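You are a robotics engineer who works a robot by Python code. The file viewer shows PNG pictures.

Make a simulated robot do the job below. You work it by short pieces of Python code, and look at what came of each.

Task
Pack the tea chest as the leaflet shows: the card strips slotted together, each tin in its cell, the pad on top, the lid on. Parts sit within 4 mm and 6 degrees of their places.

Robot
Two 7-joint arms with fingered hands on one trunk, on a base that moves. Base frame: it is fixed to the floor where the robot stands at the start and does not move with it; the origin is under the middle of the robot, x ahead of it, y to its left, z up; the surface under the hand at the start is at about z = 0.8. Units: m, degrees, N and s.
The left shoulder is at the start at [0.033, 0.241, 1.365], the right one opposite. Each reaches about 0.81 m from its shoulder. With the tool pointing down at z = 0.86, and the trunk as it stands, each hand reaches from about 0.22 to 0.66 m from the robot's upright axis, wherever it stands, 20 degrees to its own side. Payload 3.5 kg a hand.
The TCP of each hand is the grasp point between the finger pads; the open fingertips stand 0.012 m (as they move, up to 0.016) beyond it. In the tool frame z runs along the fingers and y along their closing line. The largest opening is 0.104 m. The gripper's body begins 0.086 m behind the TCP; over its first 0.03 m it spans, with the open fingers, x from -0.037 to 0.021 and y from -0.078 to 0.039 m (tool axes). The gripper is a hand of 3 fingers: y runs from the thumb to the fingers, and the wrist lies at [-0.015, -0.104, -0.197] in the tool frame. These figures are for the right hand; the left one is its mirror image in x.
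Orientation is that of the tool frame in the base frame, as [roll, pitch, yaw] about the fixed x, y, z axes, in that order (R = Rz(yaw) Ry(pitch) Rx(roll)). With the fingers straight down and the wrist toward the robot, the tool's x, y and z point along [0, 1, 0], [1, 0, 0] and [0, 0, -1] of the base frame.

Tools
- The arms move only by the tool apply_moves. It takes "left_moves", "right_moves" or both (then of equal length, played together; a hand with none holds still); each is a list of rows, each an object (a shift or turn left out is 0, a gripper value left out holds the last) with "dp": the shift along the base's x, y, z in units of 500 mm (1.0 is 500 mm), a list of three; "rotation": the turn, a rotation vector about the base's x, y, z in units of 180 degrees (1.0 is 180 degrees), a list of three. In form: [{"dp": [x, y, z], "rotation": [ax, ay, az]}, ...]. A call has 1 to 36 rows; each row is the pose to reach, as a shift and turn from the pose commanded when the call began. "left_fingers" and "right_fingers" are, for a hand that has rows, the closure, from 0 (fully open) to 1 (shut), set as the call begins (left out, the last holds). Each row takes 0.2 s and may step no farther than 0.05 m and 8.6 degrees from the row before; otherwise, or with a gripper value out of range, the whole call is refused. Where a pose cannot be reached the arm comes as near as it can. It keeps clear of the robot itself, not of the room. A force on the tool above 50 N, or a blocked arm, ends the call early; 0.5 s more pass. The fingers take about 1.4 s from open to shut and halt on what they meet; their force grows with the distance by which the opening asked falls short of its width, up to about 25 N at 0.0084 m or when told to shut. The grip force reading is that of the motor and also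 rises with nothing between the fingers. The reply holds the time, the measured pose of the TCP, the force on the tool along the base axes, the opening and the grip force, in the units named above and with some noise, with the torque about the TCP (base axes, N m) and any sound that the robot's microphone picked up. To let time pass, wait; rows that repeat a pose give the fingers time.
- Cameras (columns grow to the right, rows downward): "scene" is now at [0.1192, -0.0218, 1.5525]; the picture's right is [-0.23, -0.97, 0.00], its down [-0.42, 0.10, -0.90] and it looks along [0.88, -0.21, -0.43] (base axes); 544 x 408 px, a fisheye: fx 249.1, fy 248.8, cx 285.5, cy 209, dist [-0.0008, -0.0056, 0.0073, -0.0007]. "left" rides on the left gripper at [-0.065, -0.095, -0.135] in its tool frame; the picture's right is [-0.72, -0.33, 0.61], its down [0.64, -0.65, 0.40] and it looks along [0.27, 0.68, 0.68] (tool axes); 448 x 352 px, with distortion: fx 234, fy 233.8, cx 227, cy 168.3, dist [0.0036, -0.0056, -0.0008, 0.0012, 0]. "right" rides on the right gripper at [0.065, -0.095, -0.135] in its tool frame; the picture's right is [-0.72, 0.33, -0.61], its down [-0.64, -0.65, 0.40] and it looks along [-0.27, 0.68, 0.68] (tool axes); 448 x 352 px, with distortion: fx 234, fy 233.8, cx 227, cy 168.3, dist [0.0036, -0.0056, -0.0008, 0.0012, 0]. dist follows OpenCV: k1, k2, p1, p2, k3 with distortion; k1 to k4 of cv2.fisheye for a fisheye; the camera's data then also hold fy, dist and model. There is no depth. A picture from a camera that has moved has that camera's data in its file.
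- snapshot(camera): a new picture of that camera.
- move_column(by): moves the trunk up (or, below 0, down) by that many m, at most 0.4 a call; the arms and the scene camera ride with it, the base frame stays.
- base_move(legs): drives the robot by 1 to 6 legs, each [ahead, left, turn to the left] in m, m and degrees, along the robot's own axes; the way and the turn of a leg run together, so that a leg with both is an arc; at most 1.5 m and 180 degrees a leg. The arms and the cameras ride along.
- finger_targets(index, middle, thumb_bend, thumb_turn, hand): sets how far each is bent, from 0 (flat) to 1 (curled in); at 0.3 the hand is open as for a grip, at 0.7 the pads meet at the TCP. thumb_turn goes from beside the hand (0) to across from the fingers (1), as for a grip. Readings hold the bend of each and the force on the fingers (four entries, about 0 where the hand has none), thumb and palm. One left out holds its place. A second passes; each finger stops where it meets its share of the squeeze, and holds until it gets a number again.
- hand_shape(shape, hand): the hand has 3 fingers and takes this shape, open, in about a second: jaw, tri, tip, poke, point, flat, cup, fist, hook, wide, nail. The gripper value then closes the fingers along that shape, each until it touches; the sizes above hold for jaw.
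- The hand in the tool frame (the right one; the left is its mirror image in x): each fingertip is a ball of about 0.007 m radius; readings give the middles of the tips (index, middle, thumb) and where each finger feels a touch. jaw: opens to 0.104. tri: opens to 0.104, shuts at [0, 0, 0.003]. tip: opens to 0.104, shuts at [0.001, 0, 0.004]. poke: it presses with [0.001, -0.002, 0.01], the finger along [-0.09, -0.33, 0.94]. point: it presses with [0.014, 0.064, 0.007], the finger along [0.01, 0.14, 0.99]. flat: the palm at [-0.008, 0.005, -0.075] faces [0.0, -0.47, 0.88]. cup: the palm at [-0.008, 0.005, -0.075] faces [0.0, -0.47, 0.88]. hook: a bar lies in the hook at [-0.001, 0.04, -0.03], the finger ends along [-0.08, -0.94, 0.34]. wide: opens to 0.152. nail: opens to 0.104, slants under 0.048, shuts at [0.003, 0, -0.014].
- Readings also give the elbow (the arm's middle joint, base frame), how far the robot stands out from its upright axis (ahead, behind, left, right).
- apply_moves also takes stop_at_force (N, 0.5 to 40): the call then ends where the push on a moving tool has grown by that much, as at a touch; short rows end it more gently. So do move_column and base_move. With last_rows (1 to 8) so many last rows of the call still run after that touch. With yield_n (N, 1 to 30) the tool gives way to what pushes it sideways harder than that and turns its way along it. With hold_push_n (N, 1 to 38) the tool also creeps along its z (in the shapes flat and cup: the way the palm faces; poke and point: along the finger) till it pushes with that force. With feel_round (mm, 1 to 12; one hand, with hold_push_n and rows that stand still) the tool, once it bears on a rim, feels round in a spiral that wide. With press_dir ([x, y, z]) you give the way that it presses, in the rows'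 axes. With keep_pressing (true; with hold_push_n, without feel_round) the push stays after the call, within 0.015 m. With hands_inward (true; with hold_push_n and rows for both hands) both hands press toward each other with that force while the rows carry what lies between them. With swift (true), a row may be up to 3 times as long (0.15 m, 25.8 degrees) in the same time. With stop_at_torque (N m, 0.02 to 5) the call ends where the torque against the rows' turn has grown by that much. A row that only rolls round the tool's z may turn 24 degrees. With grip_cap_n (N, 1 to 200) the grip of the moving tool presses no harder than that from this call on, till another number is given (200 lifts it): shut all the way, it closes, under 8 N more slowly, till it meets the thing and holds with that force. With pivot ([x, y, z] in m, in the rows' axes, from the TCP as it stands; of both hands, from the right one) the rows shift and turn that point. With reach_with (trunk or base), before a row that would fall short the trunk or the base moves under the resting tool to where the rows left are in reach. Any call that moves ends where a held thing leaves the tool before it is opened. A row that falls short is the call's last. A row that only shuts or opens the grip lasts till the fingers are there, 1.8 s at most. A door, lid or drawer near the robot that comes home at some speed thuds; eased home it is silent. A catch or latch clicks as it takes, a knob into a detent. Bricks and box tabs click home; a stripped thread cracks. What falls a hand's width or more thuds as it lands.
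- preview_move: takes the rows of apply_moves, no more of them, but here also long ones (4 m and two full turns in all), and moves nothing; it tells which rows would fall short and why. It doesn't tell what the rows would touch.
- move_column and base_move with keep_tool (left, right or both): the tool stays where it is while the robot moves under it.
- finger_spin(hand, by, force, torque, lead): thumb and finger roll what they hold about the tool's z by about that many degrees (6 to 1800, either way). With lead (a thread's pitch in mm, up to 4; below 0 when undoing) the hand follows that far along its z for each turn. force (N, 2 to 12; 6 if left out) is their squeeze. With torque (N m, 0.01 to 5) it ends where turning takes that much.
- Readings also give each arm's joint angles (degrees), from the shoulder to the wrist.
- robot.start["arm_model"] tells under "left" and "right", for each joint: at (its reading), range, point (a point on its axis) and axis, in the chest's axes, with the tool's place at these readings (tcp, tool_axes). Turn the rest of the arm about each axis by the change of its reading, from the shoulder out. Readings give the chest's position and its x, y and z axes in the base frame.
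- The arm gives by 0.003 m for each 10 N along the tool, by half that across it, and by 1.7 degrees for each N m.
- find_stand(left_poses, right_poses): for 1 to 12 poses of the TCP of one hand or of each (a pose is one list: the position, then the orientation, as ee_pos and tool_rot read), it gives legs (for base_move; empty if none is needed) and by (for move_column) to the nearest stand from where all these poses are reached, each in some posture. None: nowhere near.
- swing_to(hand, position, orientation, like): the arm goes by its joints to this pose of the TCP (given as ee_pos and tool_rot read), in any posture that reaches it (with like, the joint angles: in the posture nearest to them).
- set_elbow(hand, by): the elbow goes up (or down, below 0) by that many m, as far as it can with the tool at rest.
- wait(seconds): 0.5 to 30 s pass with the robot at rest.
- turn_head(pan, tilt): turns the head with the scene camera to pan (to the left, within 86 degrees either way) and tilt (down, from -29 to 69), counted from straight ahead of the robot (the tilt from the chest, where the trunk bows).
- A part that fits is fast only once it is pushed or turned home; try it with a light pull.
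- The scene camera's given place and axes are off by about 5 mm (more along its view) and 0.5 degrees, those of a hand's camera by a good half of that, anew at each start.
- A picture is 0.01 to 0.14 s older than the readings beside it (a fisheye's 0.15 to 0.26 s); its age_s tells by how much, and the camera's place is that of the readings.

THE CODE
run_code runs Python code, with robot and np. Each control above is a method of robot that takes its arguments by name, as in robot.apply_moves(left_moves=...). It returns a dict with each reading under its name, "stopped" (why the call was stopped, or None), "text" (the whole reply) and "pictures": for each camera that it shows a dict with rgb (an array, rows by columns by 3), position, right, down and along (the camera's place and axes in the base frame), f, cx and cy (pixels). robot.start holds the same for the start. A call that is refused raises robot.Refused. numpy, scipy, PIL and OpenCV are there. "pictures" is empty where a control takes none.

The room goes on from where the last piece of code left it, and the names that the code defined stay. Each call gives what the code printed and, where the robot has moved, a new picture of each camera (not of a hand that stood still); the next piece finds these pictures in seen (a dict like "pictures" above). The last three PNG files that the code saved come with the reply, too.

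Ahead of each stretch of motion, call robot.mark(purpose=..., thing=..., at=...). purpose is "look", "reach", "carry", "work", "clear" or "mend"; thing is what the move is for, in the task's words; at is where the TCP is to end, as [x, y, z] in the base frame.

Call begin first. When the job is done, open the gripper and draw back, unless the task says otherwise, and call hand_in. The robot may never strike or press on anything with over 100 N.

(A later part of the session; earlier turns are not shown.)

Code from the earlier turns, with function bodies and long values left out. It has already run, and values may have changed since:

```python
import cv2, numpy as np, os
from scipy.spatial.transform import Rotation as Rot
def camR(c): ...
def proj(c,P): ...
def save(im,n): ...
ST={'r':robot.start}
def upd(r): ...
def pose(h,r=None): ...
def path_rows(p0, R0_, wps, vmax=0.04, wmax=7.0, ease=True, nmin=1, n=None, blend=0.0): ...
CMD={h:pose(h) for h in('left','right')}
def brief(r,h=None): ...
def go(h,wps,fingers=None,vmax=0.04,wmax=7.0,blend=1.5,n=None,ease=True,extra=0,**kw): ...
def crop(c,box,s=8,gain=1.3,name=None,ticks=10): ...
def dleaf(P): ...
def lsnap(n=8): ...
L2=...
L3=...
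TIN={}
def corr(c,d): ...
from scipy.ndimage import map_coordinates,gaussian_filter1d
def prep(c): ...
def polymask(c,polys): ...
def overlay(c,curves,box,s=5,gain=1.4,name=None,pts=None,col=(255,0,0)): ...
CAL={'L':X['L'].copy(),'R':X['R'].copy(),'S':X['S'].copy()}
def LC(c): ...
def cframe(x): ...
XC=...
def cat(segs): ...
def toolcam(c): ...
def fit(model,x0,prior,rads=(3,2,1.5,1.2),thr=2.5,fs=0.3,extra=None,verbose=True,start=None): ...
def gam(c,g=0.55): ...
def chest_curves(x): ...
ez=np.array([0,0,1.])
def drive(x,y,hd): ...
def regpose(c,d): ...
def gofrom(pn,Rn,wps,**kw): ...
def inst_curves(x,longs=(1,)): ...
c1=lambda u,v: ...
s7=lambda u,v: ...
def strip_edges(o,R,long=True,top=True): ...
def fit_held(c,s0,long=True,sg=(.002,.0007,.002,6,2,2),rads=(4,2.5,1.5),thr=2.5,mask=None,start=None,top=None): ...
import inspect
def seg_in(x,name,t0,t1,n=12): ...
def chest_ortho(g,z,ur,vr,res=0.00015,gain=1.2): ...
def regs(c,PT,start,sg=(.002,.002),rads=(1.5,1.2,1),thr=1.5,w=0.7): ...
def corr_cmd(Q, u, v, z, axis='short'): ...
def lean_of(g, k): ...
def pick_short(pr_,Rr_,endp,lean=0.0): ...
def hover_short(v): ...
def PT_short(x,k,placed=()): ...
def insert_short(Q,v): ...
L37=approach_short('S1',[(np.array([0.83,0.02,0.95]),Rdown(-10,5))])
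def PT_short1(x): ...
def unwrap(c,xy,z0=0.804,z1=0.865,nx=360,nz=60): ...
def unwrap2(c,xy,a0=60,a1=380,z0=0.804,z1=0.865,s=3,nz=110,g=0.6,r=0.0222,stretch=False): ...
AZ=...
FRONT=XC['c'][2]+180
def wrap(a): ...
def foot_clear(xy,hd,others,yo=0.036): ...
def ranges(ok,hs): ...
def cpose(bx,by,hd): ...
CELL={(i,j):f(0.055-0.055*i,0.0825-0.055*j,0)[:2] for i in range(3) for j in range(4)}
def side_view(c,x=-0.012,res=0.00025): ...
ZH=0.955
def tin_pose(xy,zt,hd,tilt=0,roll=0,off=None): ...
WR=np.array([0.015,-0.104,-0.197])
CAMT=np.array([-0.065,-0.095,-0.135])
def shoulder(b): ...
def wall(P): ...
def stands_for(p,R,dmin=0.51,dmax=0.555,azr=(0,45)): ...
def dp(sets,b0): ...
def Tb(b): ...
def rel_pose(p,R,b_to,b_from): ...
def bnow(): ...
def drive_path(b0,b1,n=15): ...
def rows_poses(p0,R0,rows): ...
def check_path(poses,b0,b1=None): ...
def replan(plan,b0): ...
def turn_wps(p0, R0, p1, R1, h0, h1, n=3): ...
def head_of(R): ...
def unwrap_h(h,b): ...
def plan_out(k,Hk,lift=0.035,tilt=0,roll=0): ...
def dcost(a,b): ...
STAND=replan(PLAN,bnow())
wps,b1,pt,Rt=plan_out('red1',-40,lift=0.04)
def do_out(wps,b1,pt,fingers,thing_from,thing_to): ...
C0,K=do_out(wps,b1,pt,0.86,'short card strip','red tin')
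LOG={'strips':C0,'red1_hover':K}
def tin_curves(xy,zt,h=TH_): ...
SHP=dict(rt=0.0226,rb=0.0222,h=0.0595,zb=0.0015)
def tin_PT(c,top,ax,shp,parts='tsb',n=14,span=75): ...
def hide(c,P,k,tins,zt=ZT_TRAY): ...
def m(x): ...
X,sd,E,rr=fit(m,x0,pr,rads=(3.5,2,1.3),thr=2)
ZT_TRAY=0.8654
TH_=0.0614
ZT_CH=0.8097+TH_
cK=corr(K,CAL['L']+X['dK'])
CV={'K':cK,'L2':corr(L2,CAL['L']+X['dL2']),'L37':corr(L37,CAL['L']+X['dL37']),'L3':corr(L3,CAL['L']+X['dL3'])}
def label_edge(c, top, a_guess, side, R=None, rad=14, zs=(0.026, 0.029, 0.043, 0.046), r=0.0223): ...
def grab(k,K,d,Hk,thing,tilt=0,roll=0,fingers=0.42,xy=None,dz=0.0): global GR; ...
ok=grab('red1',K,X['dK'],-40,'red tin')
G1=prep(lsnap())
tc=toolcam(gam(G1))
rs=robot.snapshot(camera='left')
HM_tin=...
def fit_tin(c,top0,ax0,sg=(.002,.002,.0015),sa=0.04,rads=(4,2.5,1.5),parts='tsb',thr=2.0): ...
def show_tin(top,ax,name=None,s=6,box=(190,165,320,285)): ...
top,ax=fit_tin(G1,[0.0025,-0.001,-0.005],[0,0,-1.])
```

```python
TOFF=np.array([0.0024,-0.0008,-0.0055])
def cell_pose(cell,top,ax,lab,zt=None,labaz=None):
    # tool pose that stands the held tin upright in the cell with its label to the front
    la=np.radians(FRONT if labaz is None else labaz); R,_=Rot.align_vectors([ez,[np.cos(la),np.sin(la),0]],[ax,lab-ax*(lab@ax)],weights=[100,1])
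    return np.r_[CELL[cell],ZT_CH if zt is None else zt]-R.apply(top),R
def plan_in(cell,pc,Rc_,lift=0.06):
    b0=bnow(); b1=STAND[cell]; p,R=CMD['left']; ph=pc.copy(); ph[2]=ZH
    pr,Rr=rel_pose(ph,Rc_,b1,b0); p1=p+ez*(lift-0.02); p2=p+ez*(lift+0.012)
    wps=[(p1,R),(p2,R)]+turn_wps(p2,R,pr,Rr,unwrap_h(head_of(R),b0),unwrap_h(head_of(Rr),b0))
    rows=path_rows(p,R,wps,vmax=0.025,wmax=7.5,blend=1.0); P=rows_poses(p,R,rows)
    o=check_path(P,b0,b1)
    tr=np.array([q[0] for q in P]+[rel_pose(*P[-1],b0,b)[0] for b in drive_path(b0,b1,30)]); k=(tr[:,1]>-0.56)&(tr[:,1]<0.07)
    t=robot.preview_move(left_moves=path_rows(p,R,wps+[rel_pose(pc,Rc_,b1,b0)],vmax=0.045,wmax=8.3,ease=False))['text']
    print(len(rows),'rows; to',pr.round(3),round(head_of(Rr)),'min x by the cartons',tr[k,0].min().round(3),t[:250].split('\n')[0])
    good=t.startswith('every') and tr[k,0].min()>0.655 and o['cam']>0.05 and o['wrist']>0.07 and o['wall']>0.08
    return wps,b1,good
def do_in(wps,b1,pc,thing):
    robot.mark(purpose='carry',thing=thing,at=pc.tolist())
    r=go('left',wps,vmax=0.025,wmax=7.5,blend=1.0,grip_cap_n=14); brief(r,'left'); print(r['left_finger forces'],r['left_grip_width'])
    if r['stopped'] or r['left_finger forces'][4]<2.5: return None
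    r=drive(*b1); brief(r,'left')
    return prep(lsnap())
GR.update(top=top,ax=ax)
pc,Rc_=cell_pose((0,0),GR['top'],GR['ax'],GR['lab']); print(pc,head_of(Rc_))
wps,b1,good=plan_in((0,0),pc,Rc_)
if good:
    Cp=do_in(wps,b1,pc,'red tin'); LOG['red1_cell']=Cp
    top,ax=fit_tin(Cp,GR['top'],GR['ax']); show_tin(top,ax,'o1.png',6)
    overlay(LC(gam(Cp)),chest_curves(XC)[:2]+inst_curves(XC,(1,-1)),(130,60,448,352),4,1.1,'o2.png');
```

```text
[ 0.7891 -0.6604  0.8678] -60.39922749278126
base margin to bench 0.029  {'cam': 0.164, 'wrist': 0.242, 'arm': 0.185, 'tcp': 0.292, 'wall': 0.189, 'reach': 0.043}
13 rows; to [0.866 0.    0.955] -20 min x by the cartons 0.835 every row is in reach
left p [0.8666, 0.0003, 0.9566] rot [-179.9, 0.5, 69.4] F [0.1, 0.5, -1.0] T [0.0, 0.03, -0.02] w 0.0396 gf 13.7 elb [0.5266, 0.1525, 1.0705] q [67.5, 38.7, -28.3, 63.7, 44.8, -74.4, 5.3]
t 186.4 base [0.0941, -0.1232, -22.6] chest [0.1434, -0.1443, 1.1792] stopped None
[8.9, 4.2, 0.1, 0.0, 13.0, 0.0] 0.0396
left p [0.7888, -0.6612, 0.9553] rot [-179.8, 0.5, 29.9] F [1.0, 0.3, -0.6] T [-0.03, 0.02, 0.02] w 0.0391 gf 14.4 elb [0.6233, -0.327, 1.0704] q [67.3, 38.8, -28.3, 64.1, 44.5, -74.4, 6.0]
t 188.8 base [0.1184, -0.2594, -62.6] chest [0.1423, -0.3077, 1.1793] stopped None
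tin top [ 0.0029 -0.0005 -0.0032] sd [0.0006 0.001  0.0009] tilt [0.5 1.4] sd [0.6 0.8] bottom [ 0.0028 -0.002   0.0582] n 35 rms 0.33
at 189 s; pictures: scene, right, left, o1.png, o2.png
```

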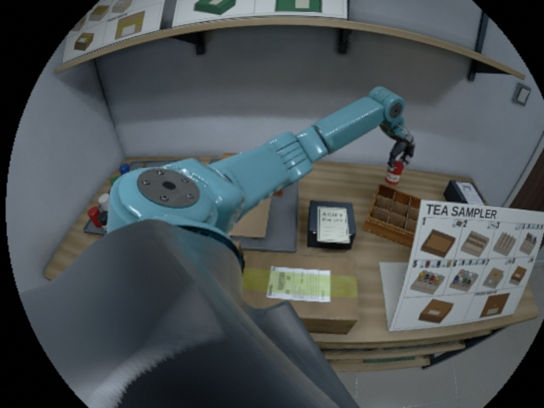

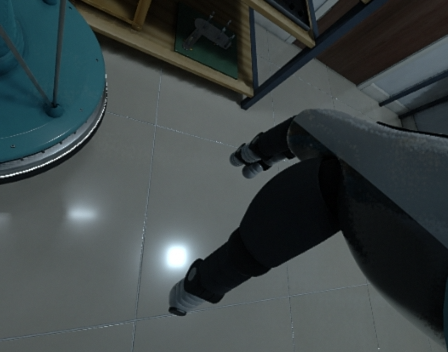

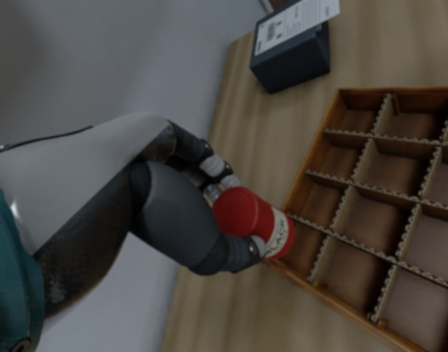

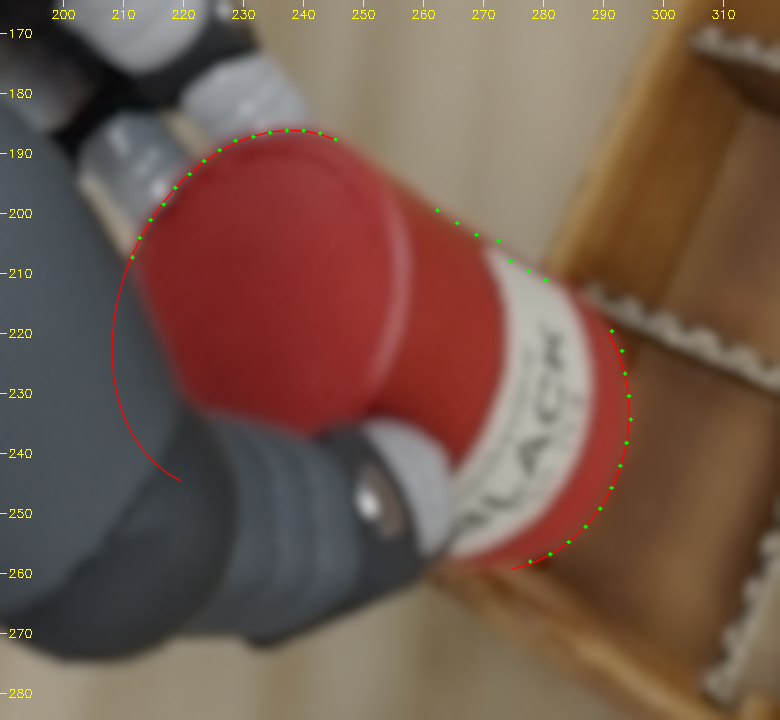

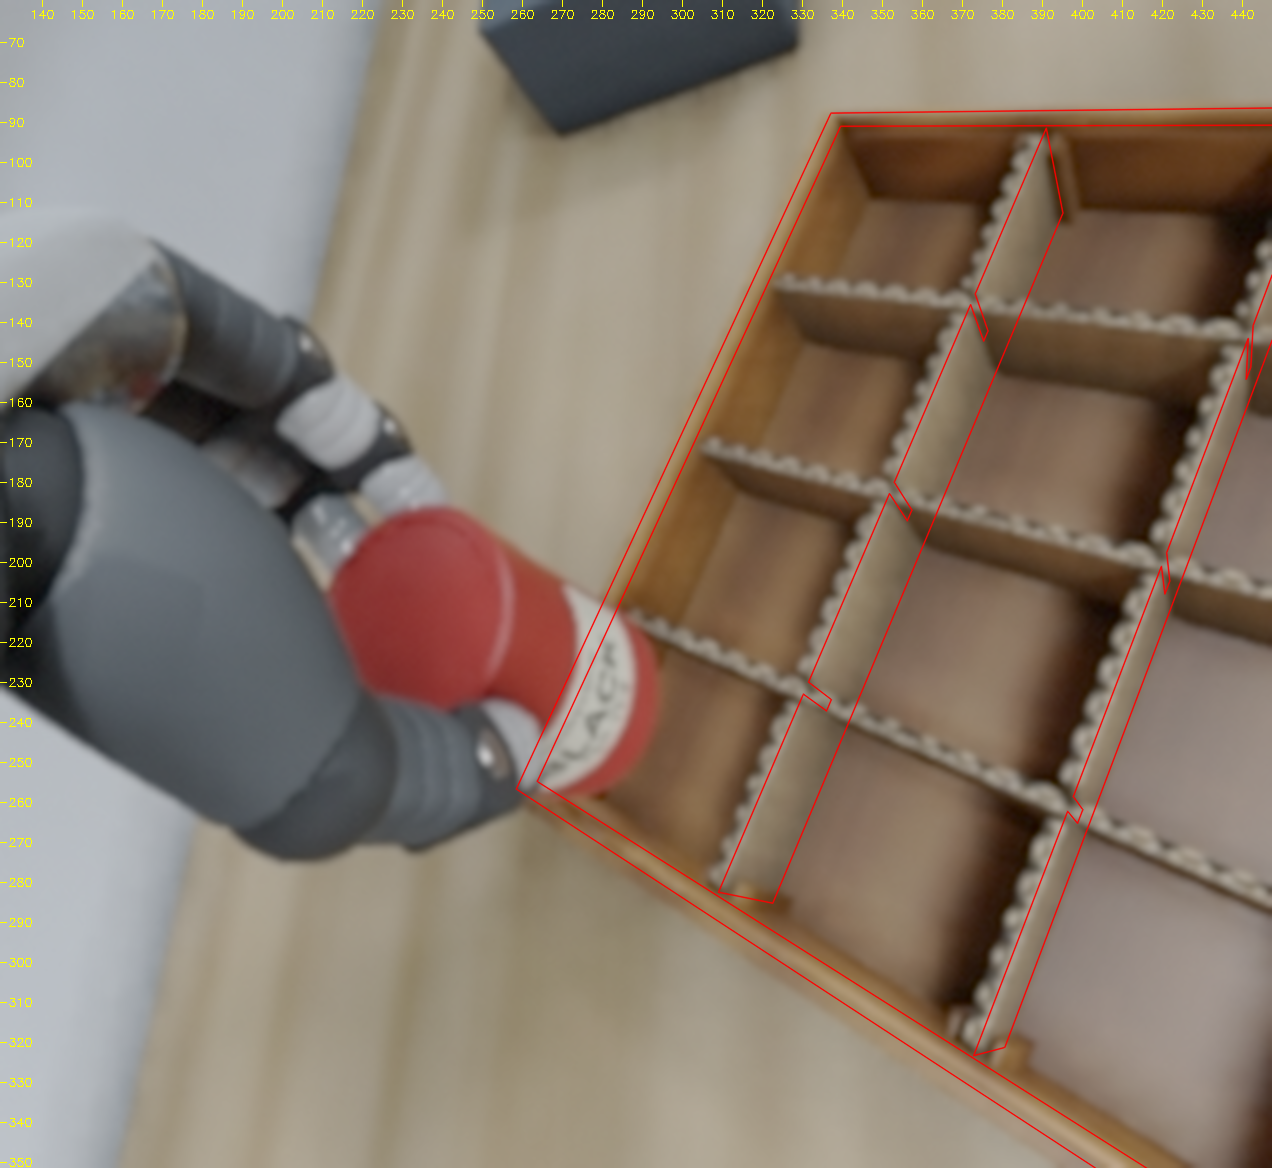

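```python
from scipy.ndimage import uniform_filter1d
PLACED={}
def vis_mask(c,held=True):
    m=np.zeros(c['rgb'].shape[:2],np.uint8)
    for p in HM_tin+[[(170,115),(215,138),(245,180),(300,215),(300,262),(260,270),(200,200)]]: cv2.fillPoly(m,[np.array(p,np.int32)],1)
    for cell in PLACED:
        q=proj(c,np.vstack(tin_curves(CELL[cell],ZT_CH,0.024)))
        if np.isfinite(q).all() and np.abs(q).max()<2000: cv2.fillConvexPoly(m,cv2.convexHull(q.astype(np.float32)).astype(np.int32),1)
    m=cv2.dilate(m,np.ones((7,7),np.uint8)); m[:3]=1;m[-3:]=1;m[:,:3]=1;m[:,-3:]=1; return m
def grid_off(c,near=None,verbose=True):
    g=gam(c); m=vis_mask(g); f=cframe(XC); o=f(0,0,0.8494); eu=f(1,0,0)-f(0,0,0); ev=f(0,1,0)-f(0,0,0); im=g['flt'].mean(2).astype(float); out={'u':[],'v':[]}
    offs=np.arange(-0.006,0.00601,0.00025); al=np.arange(-0.022,0.02201,0.0005)
    for kind,lines,mids in(('u',(.0275,-.0275),(.0825,.0275,-.0275,-.0825)),('v',(.055,0,-.055),(.055,0,-.055))):
        for l in lines:
            for md in mids:
                a,b=(eu,ev) if kind=='u' else (ev,eu)
                P=o+(l+offs)[:,None,None]*a+(md+al)[None,:,None]*b; q=np.nan_to_num(proj(g,P.reshape(-1,3)),nan=0).reshape(len(offs),len(al),2)
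                ok=(m[np.clip(q[...,1].round().astype(int),0,351),np.clip(q[...,0].round().astype(int),0,447)]==0)[12:-12].all(0)
                if ok.sum()<36: continue
                B=map_coordinates(im,[q[...,1],q[...,0]],order=3,mode='nearest'); B=(B-gaussian_filter1d(B,6,axis=1))[:,ok]; s=B.std(1)
                w=np.clip(s-np.median(s)-0.3*(s.max()-np.median(s)),0,None)
                if s.max()>2.5*np.median(s): out[kind].append((l,md,(offs*w).sum()/w.sum()))
    for k in out:
        out[k]=np.array(out[k]).reshape(-1,3)
        if verbose: print(k,[(round(a*1e3),round(b*1e3),round(float(c_)*1e3,1)) for a,b,c_ in out[k]])
    return out
go_=grid_off(LC(Cp))
def unwrap_held(c,top,ax,a0=60,a1=260,s=5,nz=160):
    # azimuths in the base frame
    cc=LC(c); tc=toolcam(c); M=camR(cc)@camR(tc).T; p=cc['position']-M@tc['position']; tw=p+M@top; aw=M@ax
    Rt_=Rot.align_vectors([aw],[ez])[0]; c2=dict(cc); c2['position']=Rt_.inv().apply(cc['position']-tw)+np.array([0,0,1.]); 
    for k in('right','down','along'): c2[k]=Rt_.inv().apply(cc[k])
    unwrap_held.c=c2
    return unwrap2(c2,(0,0),a0=a0,a1=a1,z0=1-TH_,z1=1,s=s,nz=nz,stretch=True,r=0.0223)
save(np.vstack([unwrap_held(Cp,top,ax),unwrap_held(G1,*fit_tin(G1,[0.0025,-0.001,-0.005],[0,0,-1.]),a0=80,a1=280)]),'o1.png'); print(head_of(pose('left')[1]))
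```

```text
u [(28, 82, 1.0), (28, 28, 1.3), (28, -28, 1.5), (28, -82, 1.8), (-28, 82, 0.8), (-28, 28, 1.0), (-28, -28, 1.2)]
v [(55, 55, -0.8), (55, 0, -0.6), (55, -55, -0.1), (0, 55, -0.4), (0, 0, -0.4), (-55, 55, -0.8), (-55, 0, -0.8)]
tin top [ 0.0023 -0.0013 -0.0033] sd [0.0006 0.001  0.0009] tilt [-0.5 -0. ] sd [0.5 0.8] bottom [ 0.0028 -0.0012  0.0581] n 33 rms 0.49
-60.101745314187866
at 189 s; pictures: o1.png
```

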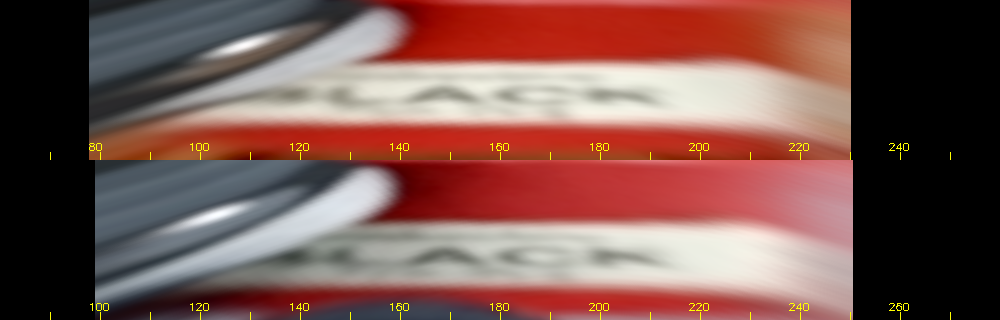

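```python
def put(cell,c,top,ax,du,dv,thing,dlab=0.0,over=0.0035):
    f=cframe(XC); eu=f(1,0,0)-f(0,0,0); ev=f(0,1,0)-f(0,0,0)
    ax=ax*0.6+np.array(GR['ax0'])*0.4 if 'ax0' in GR else ax; ax=ax/np.linalg.norm(ax)
    pc,Rc_=cell_pose(cell,top,ax,GR['lab'],labaz=FRONT+dlab); pc=pc+eu*du+ev*dv
    pr_,Rr_=regpose(c,np.zeros(6)); print('shift',(pc-pr_).round(4),np.degrees((Rc_*Rr_.inv()).as_rotvec()).round(1),'heading',round(head_of(Rc_),1))
    robot.mark(purpose='carry',thing=thing,at=pc.tolist())
    p0,R0=CMD['left']; pe=p0+pc-pr_; Re=Rc_*Rr_.inv()*R0
    rows=path_rows(p0,R0,[(pe+ez*0.062,Re)],n=3,ease=False)+[{'dp':((pe+ez*z-p0)/0.5).tolist(),'rotation':((Re*R0.inv()).as_rotvec()/np.pi).tolist()} for z in [0.052,0.042,0.034,0.026,0.018,0.010,0.005,0.002,0.0,-over/2,-over]]
    r=upd(robot.apply_moves(left_moves=rows,stop_at_force=3)); brief(r,'left'); pm=pose('left')[0]; print('above planned',round(pm[2]-pe[2],4),'xy err',(pm-pe)[:2].round(4))
    if r['stopped']: CMD['left']=(np.r_[pe[:2],pm[2]],Re) if abs(pm[2]-pe[2])<0.05 else (pm,pose('left')[1])
    else: CMD['left']=(pe-ez*over,Re)
    c2=prep(lsnap()); crop(gam(c2),(130,60,448,352),3,1.1,'o1.png'); return c2,pm[2]-pe[2]
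GR['ax0']=np.array([0,0,-1.])
C2,dz=put((0,0),Cp,top,ax,0.0008,-0.0006,'red tin',dlab=1.0)
```

```text
shift [-0.0008  0.0002 -0.0878] [-0.6 -1.   0.8] heading -59.4
left p [0.7886, -0.6615, 0.8665] rot [179.3, -0.1, 30.7] F [-0.2, 0.4, 0.8] T [0.03, 0.01, -0.01] w 0.0391 gf 14.1 elb [0.6106, -0.3197, 1.0349] q [58.5, 36.7, -28.4, 60.9, 41.4, -62.6, 6.4]
t 193.6 base [0.1184, -0.2596, -62.6] chest [0.142, -0.3079, 1.1793] stopped stopped in row 14 (left hand): the force on the tool changed by as much as was asked; the commanded pose now lies on the row's line, as far along as the tool got
above planned -0.001 xy err [ 0.0006 -0.0005]
at 194 s; pictures: scene, left, o1.png
```

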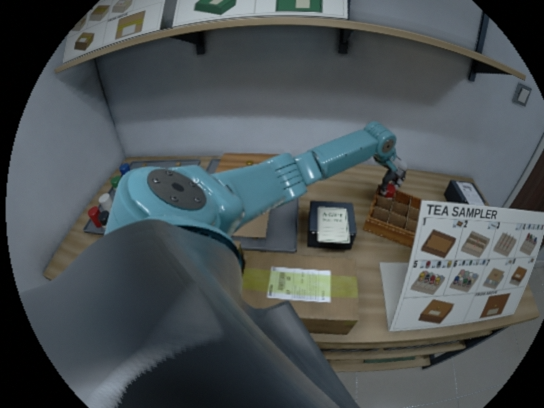

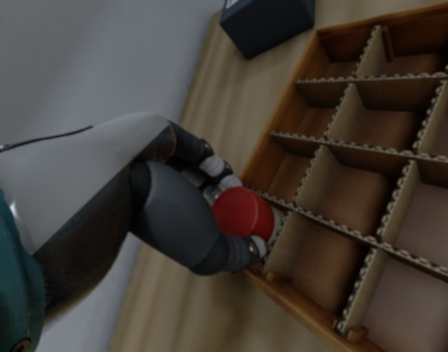

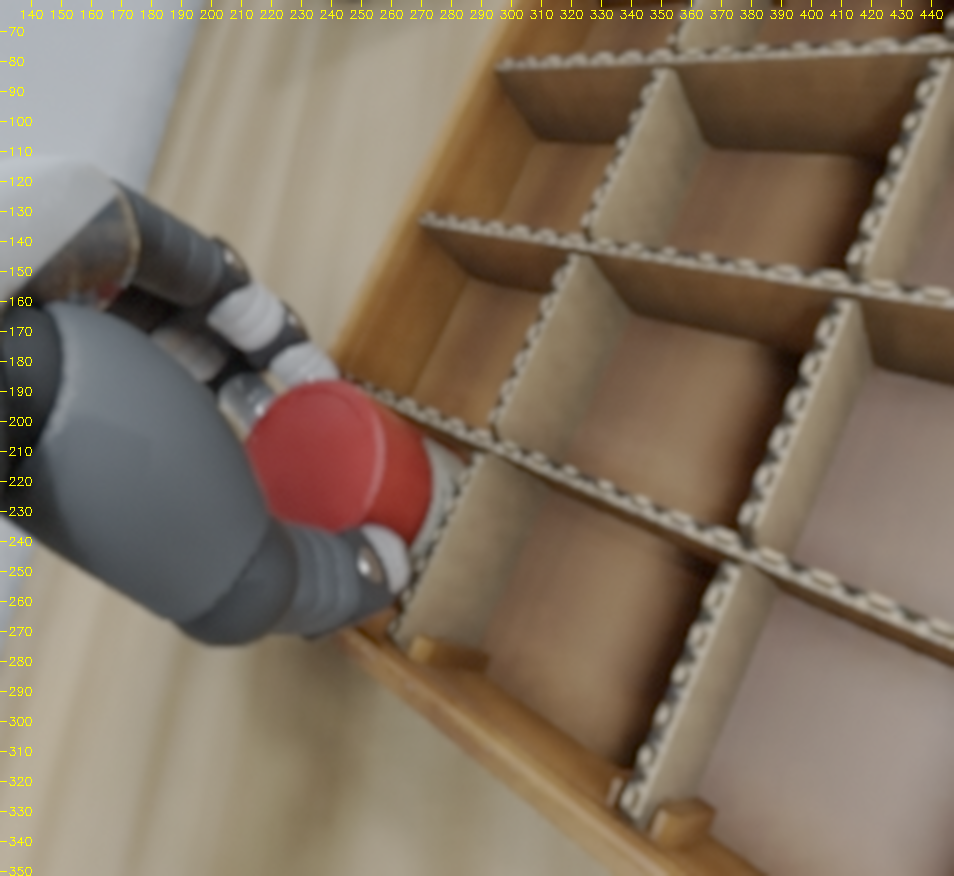

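```python
PLACED[(0,0)]='red1'; LEFT={k:v for k,v in TIN.items() if k!='red1'}
def reg_tins(K,ks=None,rads=(3.5,2,1.3),free=None):
    c=polymask(gam(K,0.7),HM_hov); g=LC(c)
    ks=[k for k in LEFT if (lambda q:np.isfinite(q).all() and 5<q[0,0]<443 and 5<q[0,1]<347)(proj(g,np.r_[LEFT[k],ZT_TRAY][None]))]
    OK={k:hide(g,tin_PT(g,np.r_[LEFT[k],ZT_TRAY],ez,SHP)[0],k,LEFT) for k in ks}
    def m(x):
        cc=corr(c,CAL['L']+x['d']); PT=[]
        for k in ks:
            P,T=tin_PT(cc,np.r_[x[k],ZT_TRAY],ez,SHP); PT.append((P[OK[k]],T[OK[k]]))
        return [(cc,*cat(PT),0.5)]
    X,sd,E,rr=fit(m,dict(d=np.zeros(6),**{k:LEFT[k].copy() for k in ks}),dict(d=[.0012]*3+[.003]*3,**{k:.0007 for k in ks}),rads=rads,thr=2)
    print({k:((X[k]-LEFT[k])*1e3).round(1).tolist() for k in ks},X['d'].round(4))
    reg_tins.E=E[0][0][E[0][2]]; reg_tins.c=corr(c,CAL['L']+X['d']); return X
HM_hov=[[(0,100),(175,105),(215,138),(235,165),(247,190),(240,205),(225,205),(232,235),(258,232),(270,246),(267,265),(235,282),(200,285),(0,352)]]
def next_pick(k,Hk,thing_from,thing_to,tilt=0,roll=0,rel=0.5):
    global wps,b1,pt,Rt,K,XK,C0
    wps,b1,pt,Rt=plan_out(k,Hk,lift=0.02,tilt=tilt,roll=roll)
    if not plan_out.good: return False
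    C0,K=do_out(wps,b1,pt,rel,thing_from,thing_to)
    if K is None: return False
    LOG[k+'_hover']=K; LOG[k+'_before']=C0
    XK=reg_tins(K); cc=reg_tins.c
    a=overlay(cc,[tin_PT(cc,np.r_[XK[j],ZT_TRAY],ez,SHP,p)[0] for j in XK if j!='d' for p in 'tb'],(130,60,448,352),3,1.2,pts=reg_tins.E)
    a0=int(round((AZ[k]-110)/10)*10); u=unwrap2(corr(K,CAL['L']+XK['d']),XK[k],a0=a0,a1=a0+220,s=4,nz=150,stretch=True,r=0.0223,z1=ZT_TRAY)
    save(np.vstack([a,np.pad(u,((0,0),(0,a.shape[1]-u.shape[1]),(0,0)))]),'o2.png'); crop(gam(C0),(130,0,448,352),2,1.1,'o1.png'); return True
src=inspect.getsource(plan_out).replace("    return wps,b1,pt,Rt","    plan_out.good=t.startswith('every') and o['cam']>0.045 and o['wrist']>0.07 and o['wall']>0.08\n    return wps,b1,pt,Rt"); exec(src)
print(next_pick('green2',-11,'red tin','green tin'))
```

```text
base margin to bench 0.021  {'cam': 0.163, 'wrist': 0.22, 'arm': 0.162, 'tcp': 0.316, 'wall': 0.123, 'reach': 0.05}
12 rows; to [ 0.925 -0.472  0.955] -51 every row is in reach
left fingertips at the last pose, as now bent (base frame): [[0.936, -0.494, 0.856], [0.95, -0.484, 0.856], [0.907, -0.449, 0.857]]
left p [0.9248, -0.4713, 0.9549] rot [179.7, 0.1, 38.6] F [0.1, 0.0, -0.1] T [0.01, 0.01, -0.01] w 0.0508 gf 0.0 elb [0.6564, -0.2123, 1.0837] q [55.1, 59.4, -14.2, 58.9, 58.1, -70.5, -9.5]
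t 198.3 base [0.1184, -0.2596, -62.6] chest [0.1421, -0.3079, 1.1793] stopped None
left p [0.8681, 0.2972, 0.9546] rot [179.9, -0.1, 78.6] F [-0.2, -0.7, 0.3] T [0.06, -0.04, 0.03] w 0.0508 gf 0.0 elb [0.4977, 0.3209, 1.0854] q [55.3, 59.4, -14.4, 58.9, 58.0, -70.6, -9.6]
t 200.7 base [0.1115, -0.056, -22.5] chest [0.1639, -0.0794, 1.1794] stopped None
n 145 med|r| 0.232 cost 22.4
{'green1': [-0.4, -0.1], 'green2': [0.2, 0.3], 'white2': [0.1, -0.6], 'blue2': [0.4, 0.8]} [ 0.0014 -0.0004 -0.0004  0.002  -0.0007  0.0001]
True
at 201 s; pictures: scene, right, left, o2.png, o1.png
```

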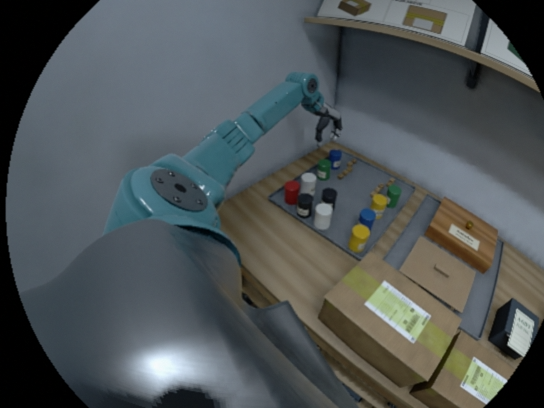

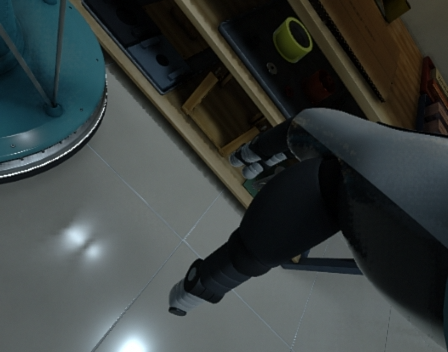

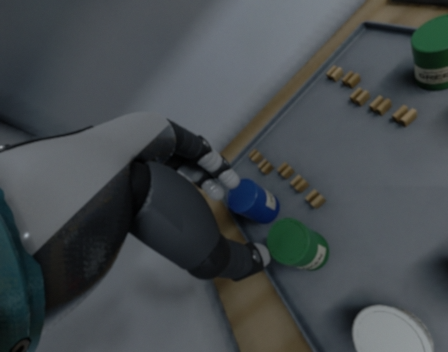

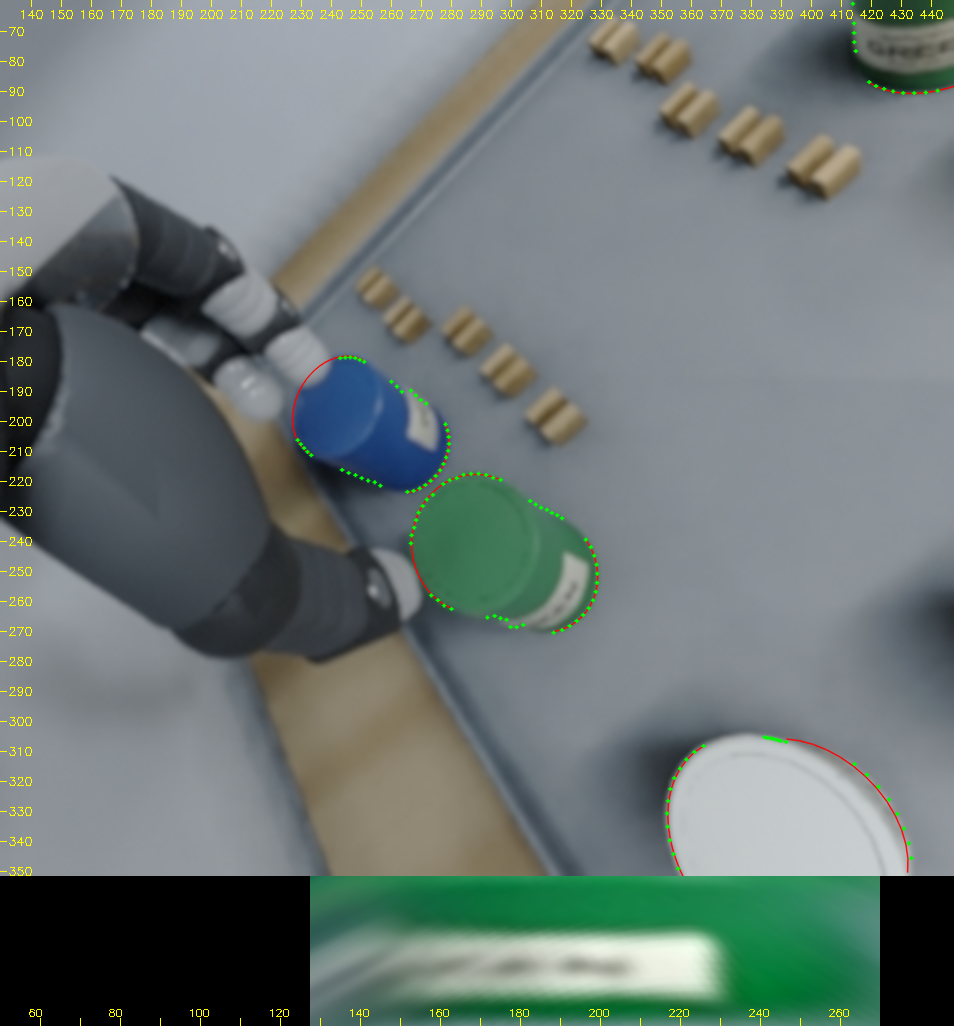

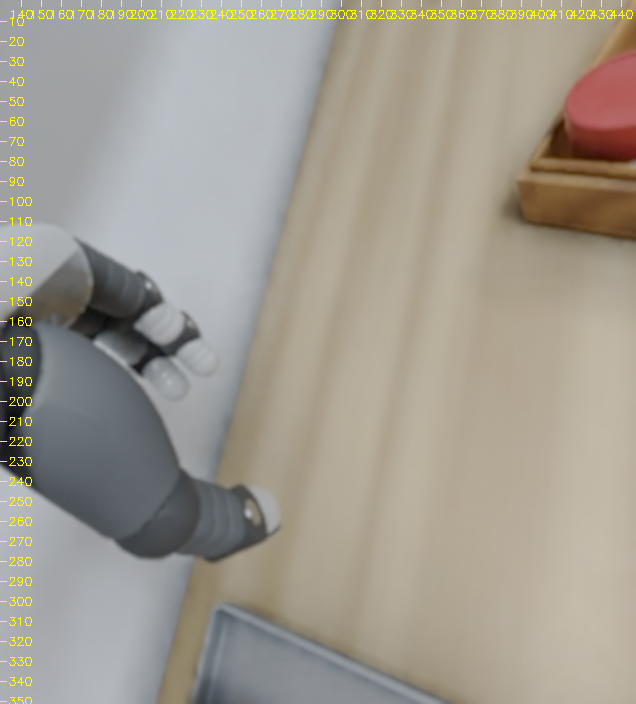

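```python
def fetch(k,cell,Hk,thing,tilt=0,roll=0,fingers=0.43):
    global GR,wps,b1,Cp,top,ax,G1,pc,Rc_
    TIN[k]=XK[k].copy(); pr_,Rr_=regpose(K,XK['d']); pt,Rt=tin_pose(TIN[k],ZT_TRAY,Hk,tilt,roll)
    print('foot clearance',round(foot_clear(TIN[k],Hk,[v for j,v in LEFT.items() if j!=k],0.052*(1-fingers)+0.006),4),'shift',(pt-pr_).round(4),round(head_of(Rt)-head_of(Rr_),1))
    robot.mark(purpose='reach',thing=thing,at=pt.tolist())
    r=gofrom(pr_,Rr_,[(pt+ez*0.045,Rt),(pt,Rt)],fingers=fingers,vmax=0.02,blend=0.8); brief(r,'left')
    if r['stopped'] or np.linalg.norm(r['left_ft_force'])>3: return False
    r=upd(robot.apply_moves(left_moves=[{}],left_fingers=1.0,grip_cap_n=14)); print(r['left_grip_width'],r['left_fingertips'],r['left_finger forces'],r['left_ft_force'])
    la=np.radians(AZ[k]); GR=dict(k=k,Hk=Hk,p=pt,R=Rt,top=Rt.inv().apply(np.r_[TIN[k],ZT_TRAY]-pt),ax=Rt.inv().apply(ez),ax0=Rt.inv().apply(ez),lab=Rt.inv().apply([np.cos(la),np.sin(la),0]))
    if r['left_finger forces'][4]<2.5 or not 0.036<r['left_grip_width']<0.047: return False
    G1=prep(lsnap()); LOG[k+'_grip']=G1; LEFT.pop(k)
    return carry(k,cell,thing)
def carry(k,cell,thing):
    global GR,wps,b1,Cp,top,ax,G1,pc,Rc_
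    pc,Rc_=cell_pose(cell,GR['top']+[0,0,0.0015],GR['ax'],GR['lab']); print('place heading',round(head_of(Rc_),1))
    wps,b1,good=plan_in(cell,pc,Rc_)
    if not good: return False
    Cp=do_in(wps,b1,pc,thing)
    if Cp is None: return False
    LOG[k+'_cell']=Cp; review(); return True
def review():
    global top,ax,GO
    top,ax=fit_tin(Cp,GR['top']+[0,0,0.0015],GR['ax']); a=show_tin(top,ax,None,5,(190,165,320,285)); u=unwrap_held(Cp,top,ax,a0=50,a1=260,s=4,nz=150)
    GO=grid_off(LC(Cp)); print('grid',[np.median(GO[k][:,2]).round(4) if len(GO[k]) else None for k in 'uv'])
    b=overlay(LC(gam(Cp)),chest_curves(XC)[:2]+[tin_curves(CELL[j],ZT_CH)[0] for j in PLACED],(130,20,448,352),3,1.1)
    W=np.zeros((996,954+840,3),np.uint8); W[:,:954]=b; W[:600,954:954+650]=a; W[610:760,954:]=u; save(W,'o1.png')
AZ['green2']=164.5
print(fetch('green2',(0,1),-11,'green tin'))
```

```text
foot clearance 0.0046 shift [ 0.0001  0.0001 -0.0947] 0.5
left p [0.8687, 0.2991, 0.8597] rot [-180.0, 0.0, 79.3] F [-0.1, -1.1, 0.9] T [0.0, -0.01, -0.01] w 0.0578 gf 0.0 elb [0.4899, 0.3093, 1.0535] q [47.0, 54.6, -13.3, 52.4, 58.2, -58.7, -13.4]
t 202.5 base [0.1115, -0.0557, -22.4] chest [0.1639, -0.0784, 1.1788] stopped None
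0.0389 [[-0.0055, 0.0261, 0.0036], [0.0106, 0.0258, 0.0037], [0.0, -0.0282, 0.0029]] [6.8, 3.0, 0.0, 0.1, 9.8, 0.0] [-0.2, 0.6, 0.4]
place heading -24.4
base margin to bench 0.03  {'cam': 0.138, 'wrist': 0.176, 'arm': 0.112, 'tcp': 0.272, 'wall': 0.123, 'reach': 0.037}
15 rows; to [0.887 0.063 0.955] 16 min x by the cartons 0.833 every row is in reach
left p [0.8869, 0.064, 0.9534] rot [-179.8, 0.0, 105.4] F [-0.3, 0.9, -0.6] T [-0.01, 0.01, -0.01] w 0.0384 gf 13.8 elb [0.55, 0.1797, 1.0646] q [67.7, 31.7, -29.4, 66.6, 18.4, -87.2, 44.0]
t 207.2 base [0.1115, -0.0557, -22.4] chest [0.164, -0.0784, 1.1788] stopped None
[8.4, 4.5, 0.1, 0.0, 13.0, 0.1] 0.0384
left p [0.7579, -0.7099, 0.9547] rot [-179.9, 0.0, 65.2] F [-0.1, 0.2, -0.7] T [0.02, -0.02, -0.01] w 0.0383 gf 13.9 elb [0.5759, -0.4037, 1.0599] q [67.6, 31.7, -29.4, 66.7, 18.5, -87.2, 44.0]
t 209.8 base [0.0878, -0.3024, -62.9] chest [0.1156, -0.3496, 1.1798] stopped None
tin top [ 0.0022  0.0001 -0.0043] sd [0.0006 0.001  0.0008] tilt [1.5 1.4] sd [0.6 0.8] bottom [ 0.0006 -0.0014  0.0571] n 36 rms 0.3
u [(28, 82, 1.8), (28, 28, 2.1), (28, -28, 2.2), (28, -82, 2.4), (-28, 28, 1.5), (-28, -28, 1.7)]
v [(55, 0, 1.1), (0, 55, 1.0), (0, 0, 0.8), (-55, 55, 0.3), (-55, 0, 0.1)]
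grid [np.float64(0.002), np.float64(0.0008)]
True
at 210 s; pictures: scene, right, left, o1.png
```

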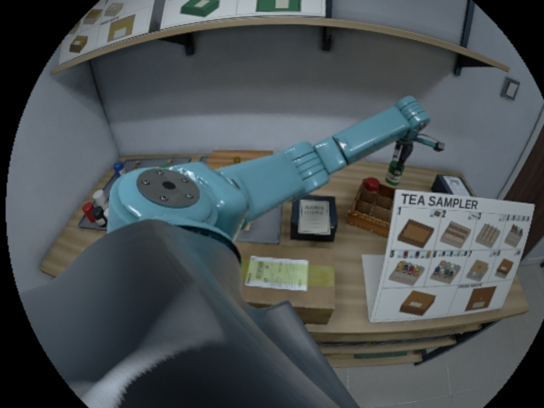

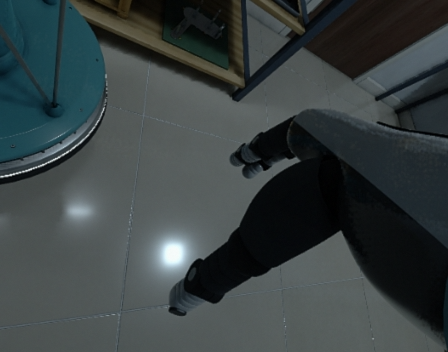

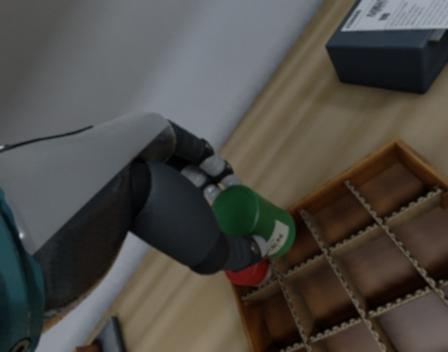

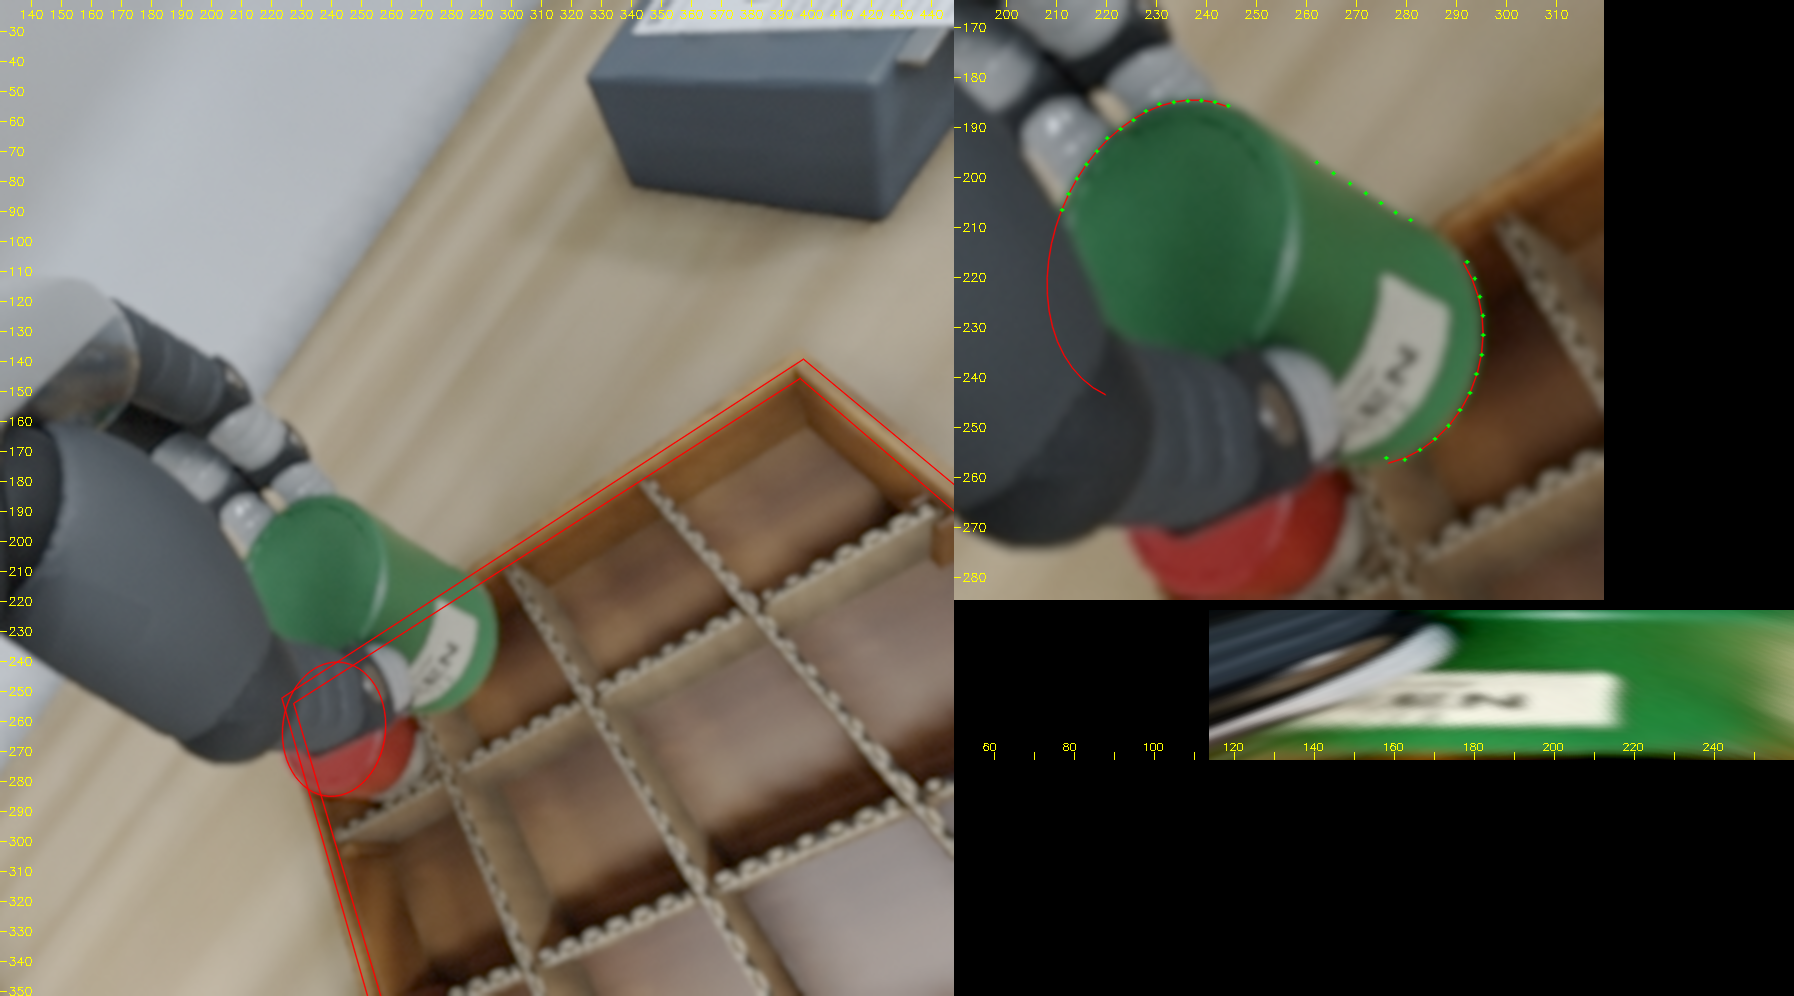

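```python
def place(cell,du,dv,thing,lab_now=None):
    global C2
    a2=ax*0.6+GR['ax0']*0.4; a2/=np.linalg.norm(a2); mid=top-ax*TH_*0.7; t2=mid+a2*TH_*0.7
    if lab_now is not None:
        _,Rr_=regpose(Cp,np.zeros(6)); la=np.radians(lab_now); GR['lab']=Rr_.inv().apply([np.cos(la),np.sin(la),0])
    C2,dz=put(cell,Cp,t2,ax,du,dv,thing); LOG[GR['k']+'_placed']=C2
    good=abs(dz)<0.0036 and bool(ST['r']['stopped'])
    if good: PLACED[cell]=GR['k']
    return good
def check_path(poses,b0,b1=None):
    L=[(p,R,b0) for p,R in poses]
    if b1 is not None:
        dpth=drive_path(b0,b1); L+=[(*rel_pose(*poses[-1],b0,b),b) for b in dpth]
        print('base margin to bench',min(0.41+0.085*b[1]-b[0]-0.24 for b in dpth).round(3),end='  ')
    o={}
    for p,R,b in L:
        w=p+R.apply(WR); cam=p+R.apply(CAMT); s=shoulder(b); H=np.array([w,cam,p])
        for k,v in dict(cam=dleaf(cam)[0],wrist=dleaf(w)[0],arm=dleaf(np.linspace(s,w,15)).min(),tcp=dleaf(p)[0],wall=min(wall(H).min(),(1.08+0.085*H[:,1]-H[:,0]).min()),reach=0.583-np.linalg.norm(w-s)).items(): o[k]=min(o.get(k,9),v)
    print({k:round(float(v),3) for k,v in o.items()})
    return o
ok=place((0,1),0.0014,0.0006,'green tin',lab_now=152); print(ok)
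import shutil; shutil.copy('o1.png','o3.png')
if ok: print(next_pick('white2',49,'green tin','white tin'))
```

```text
shift [ 0.0058  0.0006 -0.0893] [ 0.4 -1.1 -0.9] heading -25.8
left p [0.7637, -0.7101, 0.8656] rot [179.1, -1.0, 64.0] F [0.2, 0.2, 0.8] T [0.01, 0.01, -0.02] w 0.0383 gf 14.4 elb [0.5677, -0.3961, 1.0315] q [60.3, 30.0, -30.2, 60.8, 15.1, -74.7, 45.8]
t 214.5 base [0.0876, -0.3027, -62.9] chest [0.1155, -0.3497, 1.1798] stopped stopped in row 14 (left hand): the force on the tool changed by as much as was asked; the commanded pose now lies on the row's line, as far along as the tool got
above planned 0.0002 xy err [-0.     -0.0008]
True
base margin to bench 0.046  {'cam': 0.139, 'wrist': 0.153, 'arm': 0.071, 'tcp': 0.298, 'wall': 0.104, 'reach': 0.053}
15 rows; to [ 0.932 -0.441  0.955] 1 every row is in reach
left fingertips at the last pose, as now bent (base frame): [[0.958, -0.447, 0.856], [0.958, -0.429, 0.856], [0.904, -0.441, 0.857]]
left p [0.9324, -0.4388, 0.9559] rot [-179.8, 0.1, 90.7] F [-0.8, -0.1, 0.6] T [0.0, -0.04, 0.04] w 0.052 gf 0.1 elb [0.6244, -0.2489, 1.0766] q [49.5, 60.0, -9.9, 65.6, 27.4, -82.6, 43.8]
t 219.1 base [0.0876, -0.3027, -62.9] chest [0.1156, -0.3497, 1.1799] stopped None
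left p [0.763, 0.2952, 0.9557] rot [-179.9, 0.1, 139.1] F [0.6, -0.6, -0.5] T [-0.02, -0.01, 0.02] w 0.052 gf 0.1 elb [0.4163, 0.1948, 1.0752] q [49.5, 60.0, -10.0, 65.7, 27.3, -82.6, 43.8]
t 221.8 base [0.0998, -0.2404, -14.6] chest [0.1501, -0.2532, 1.1789] stopped None
n 208 med|r| 0.27 cost 34.0
{'red2': [0.5, 0.5], 'white2': [-0.0, -0.5], 'blue2': [-0.1, 0.5], 'black1': [-0.4, -0.2]} [ 0.0018  0.0008  0.0011  0.0021 -0.0005 -0.0007]
True
at 222 s; pictures: scene, right, left, o3.png, o2.png, o1.png
```

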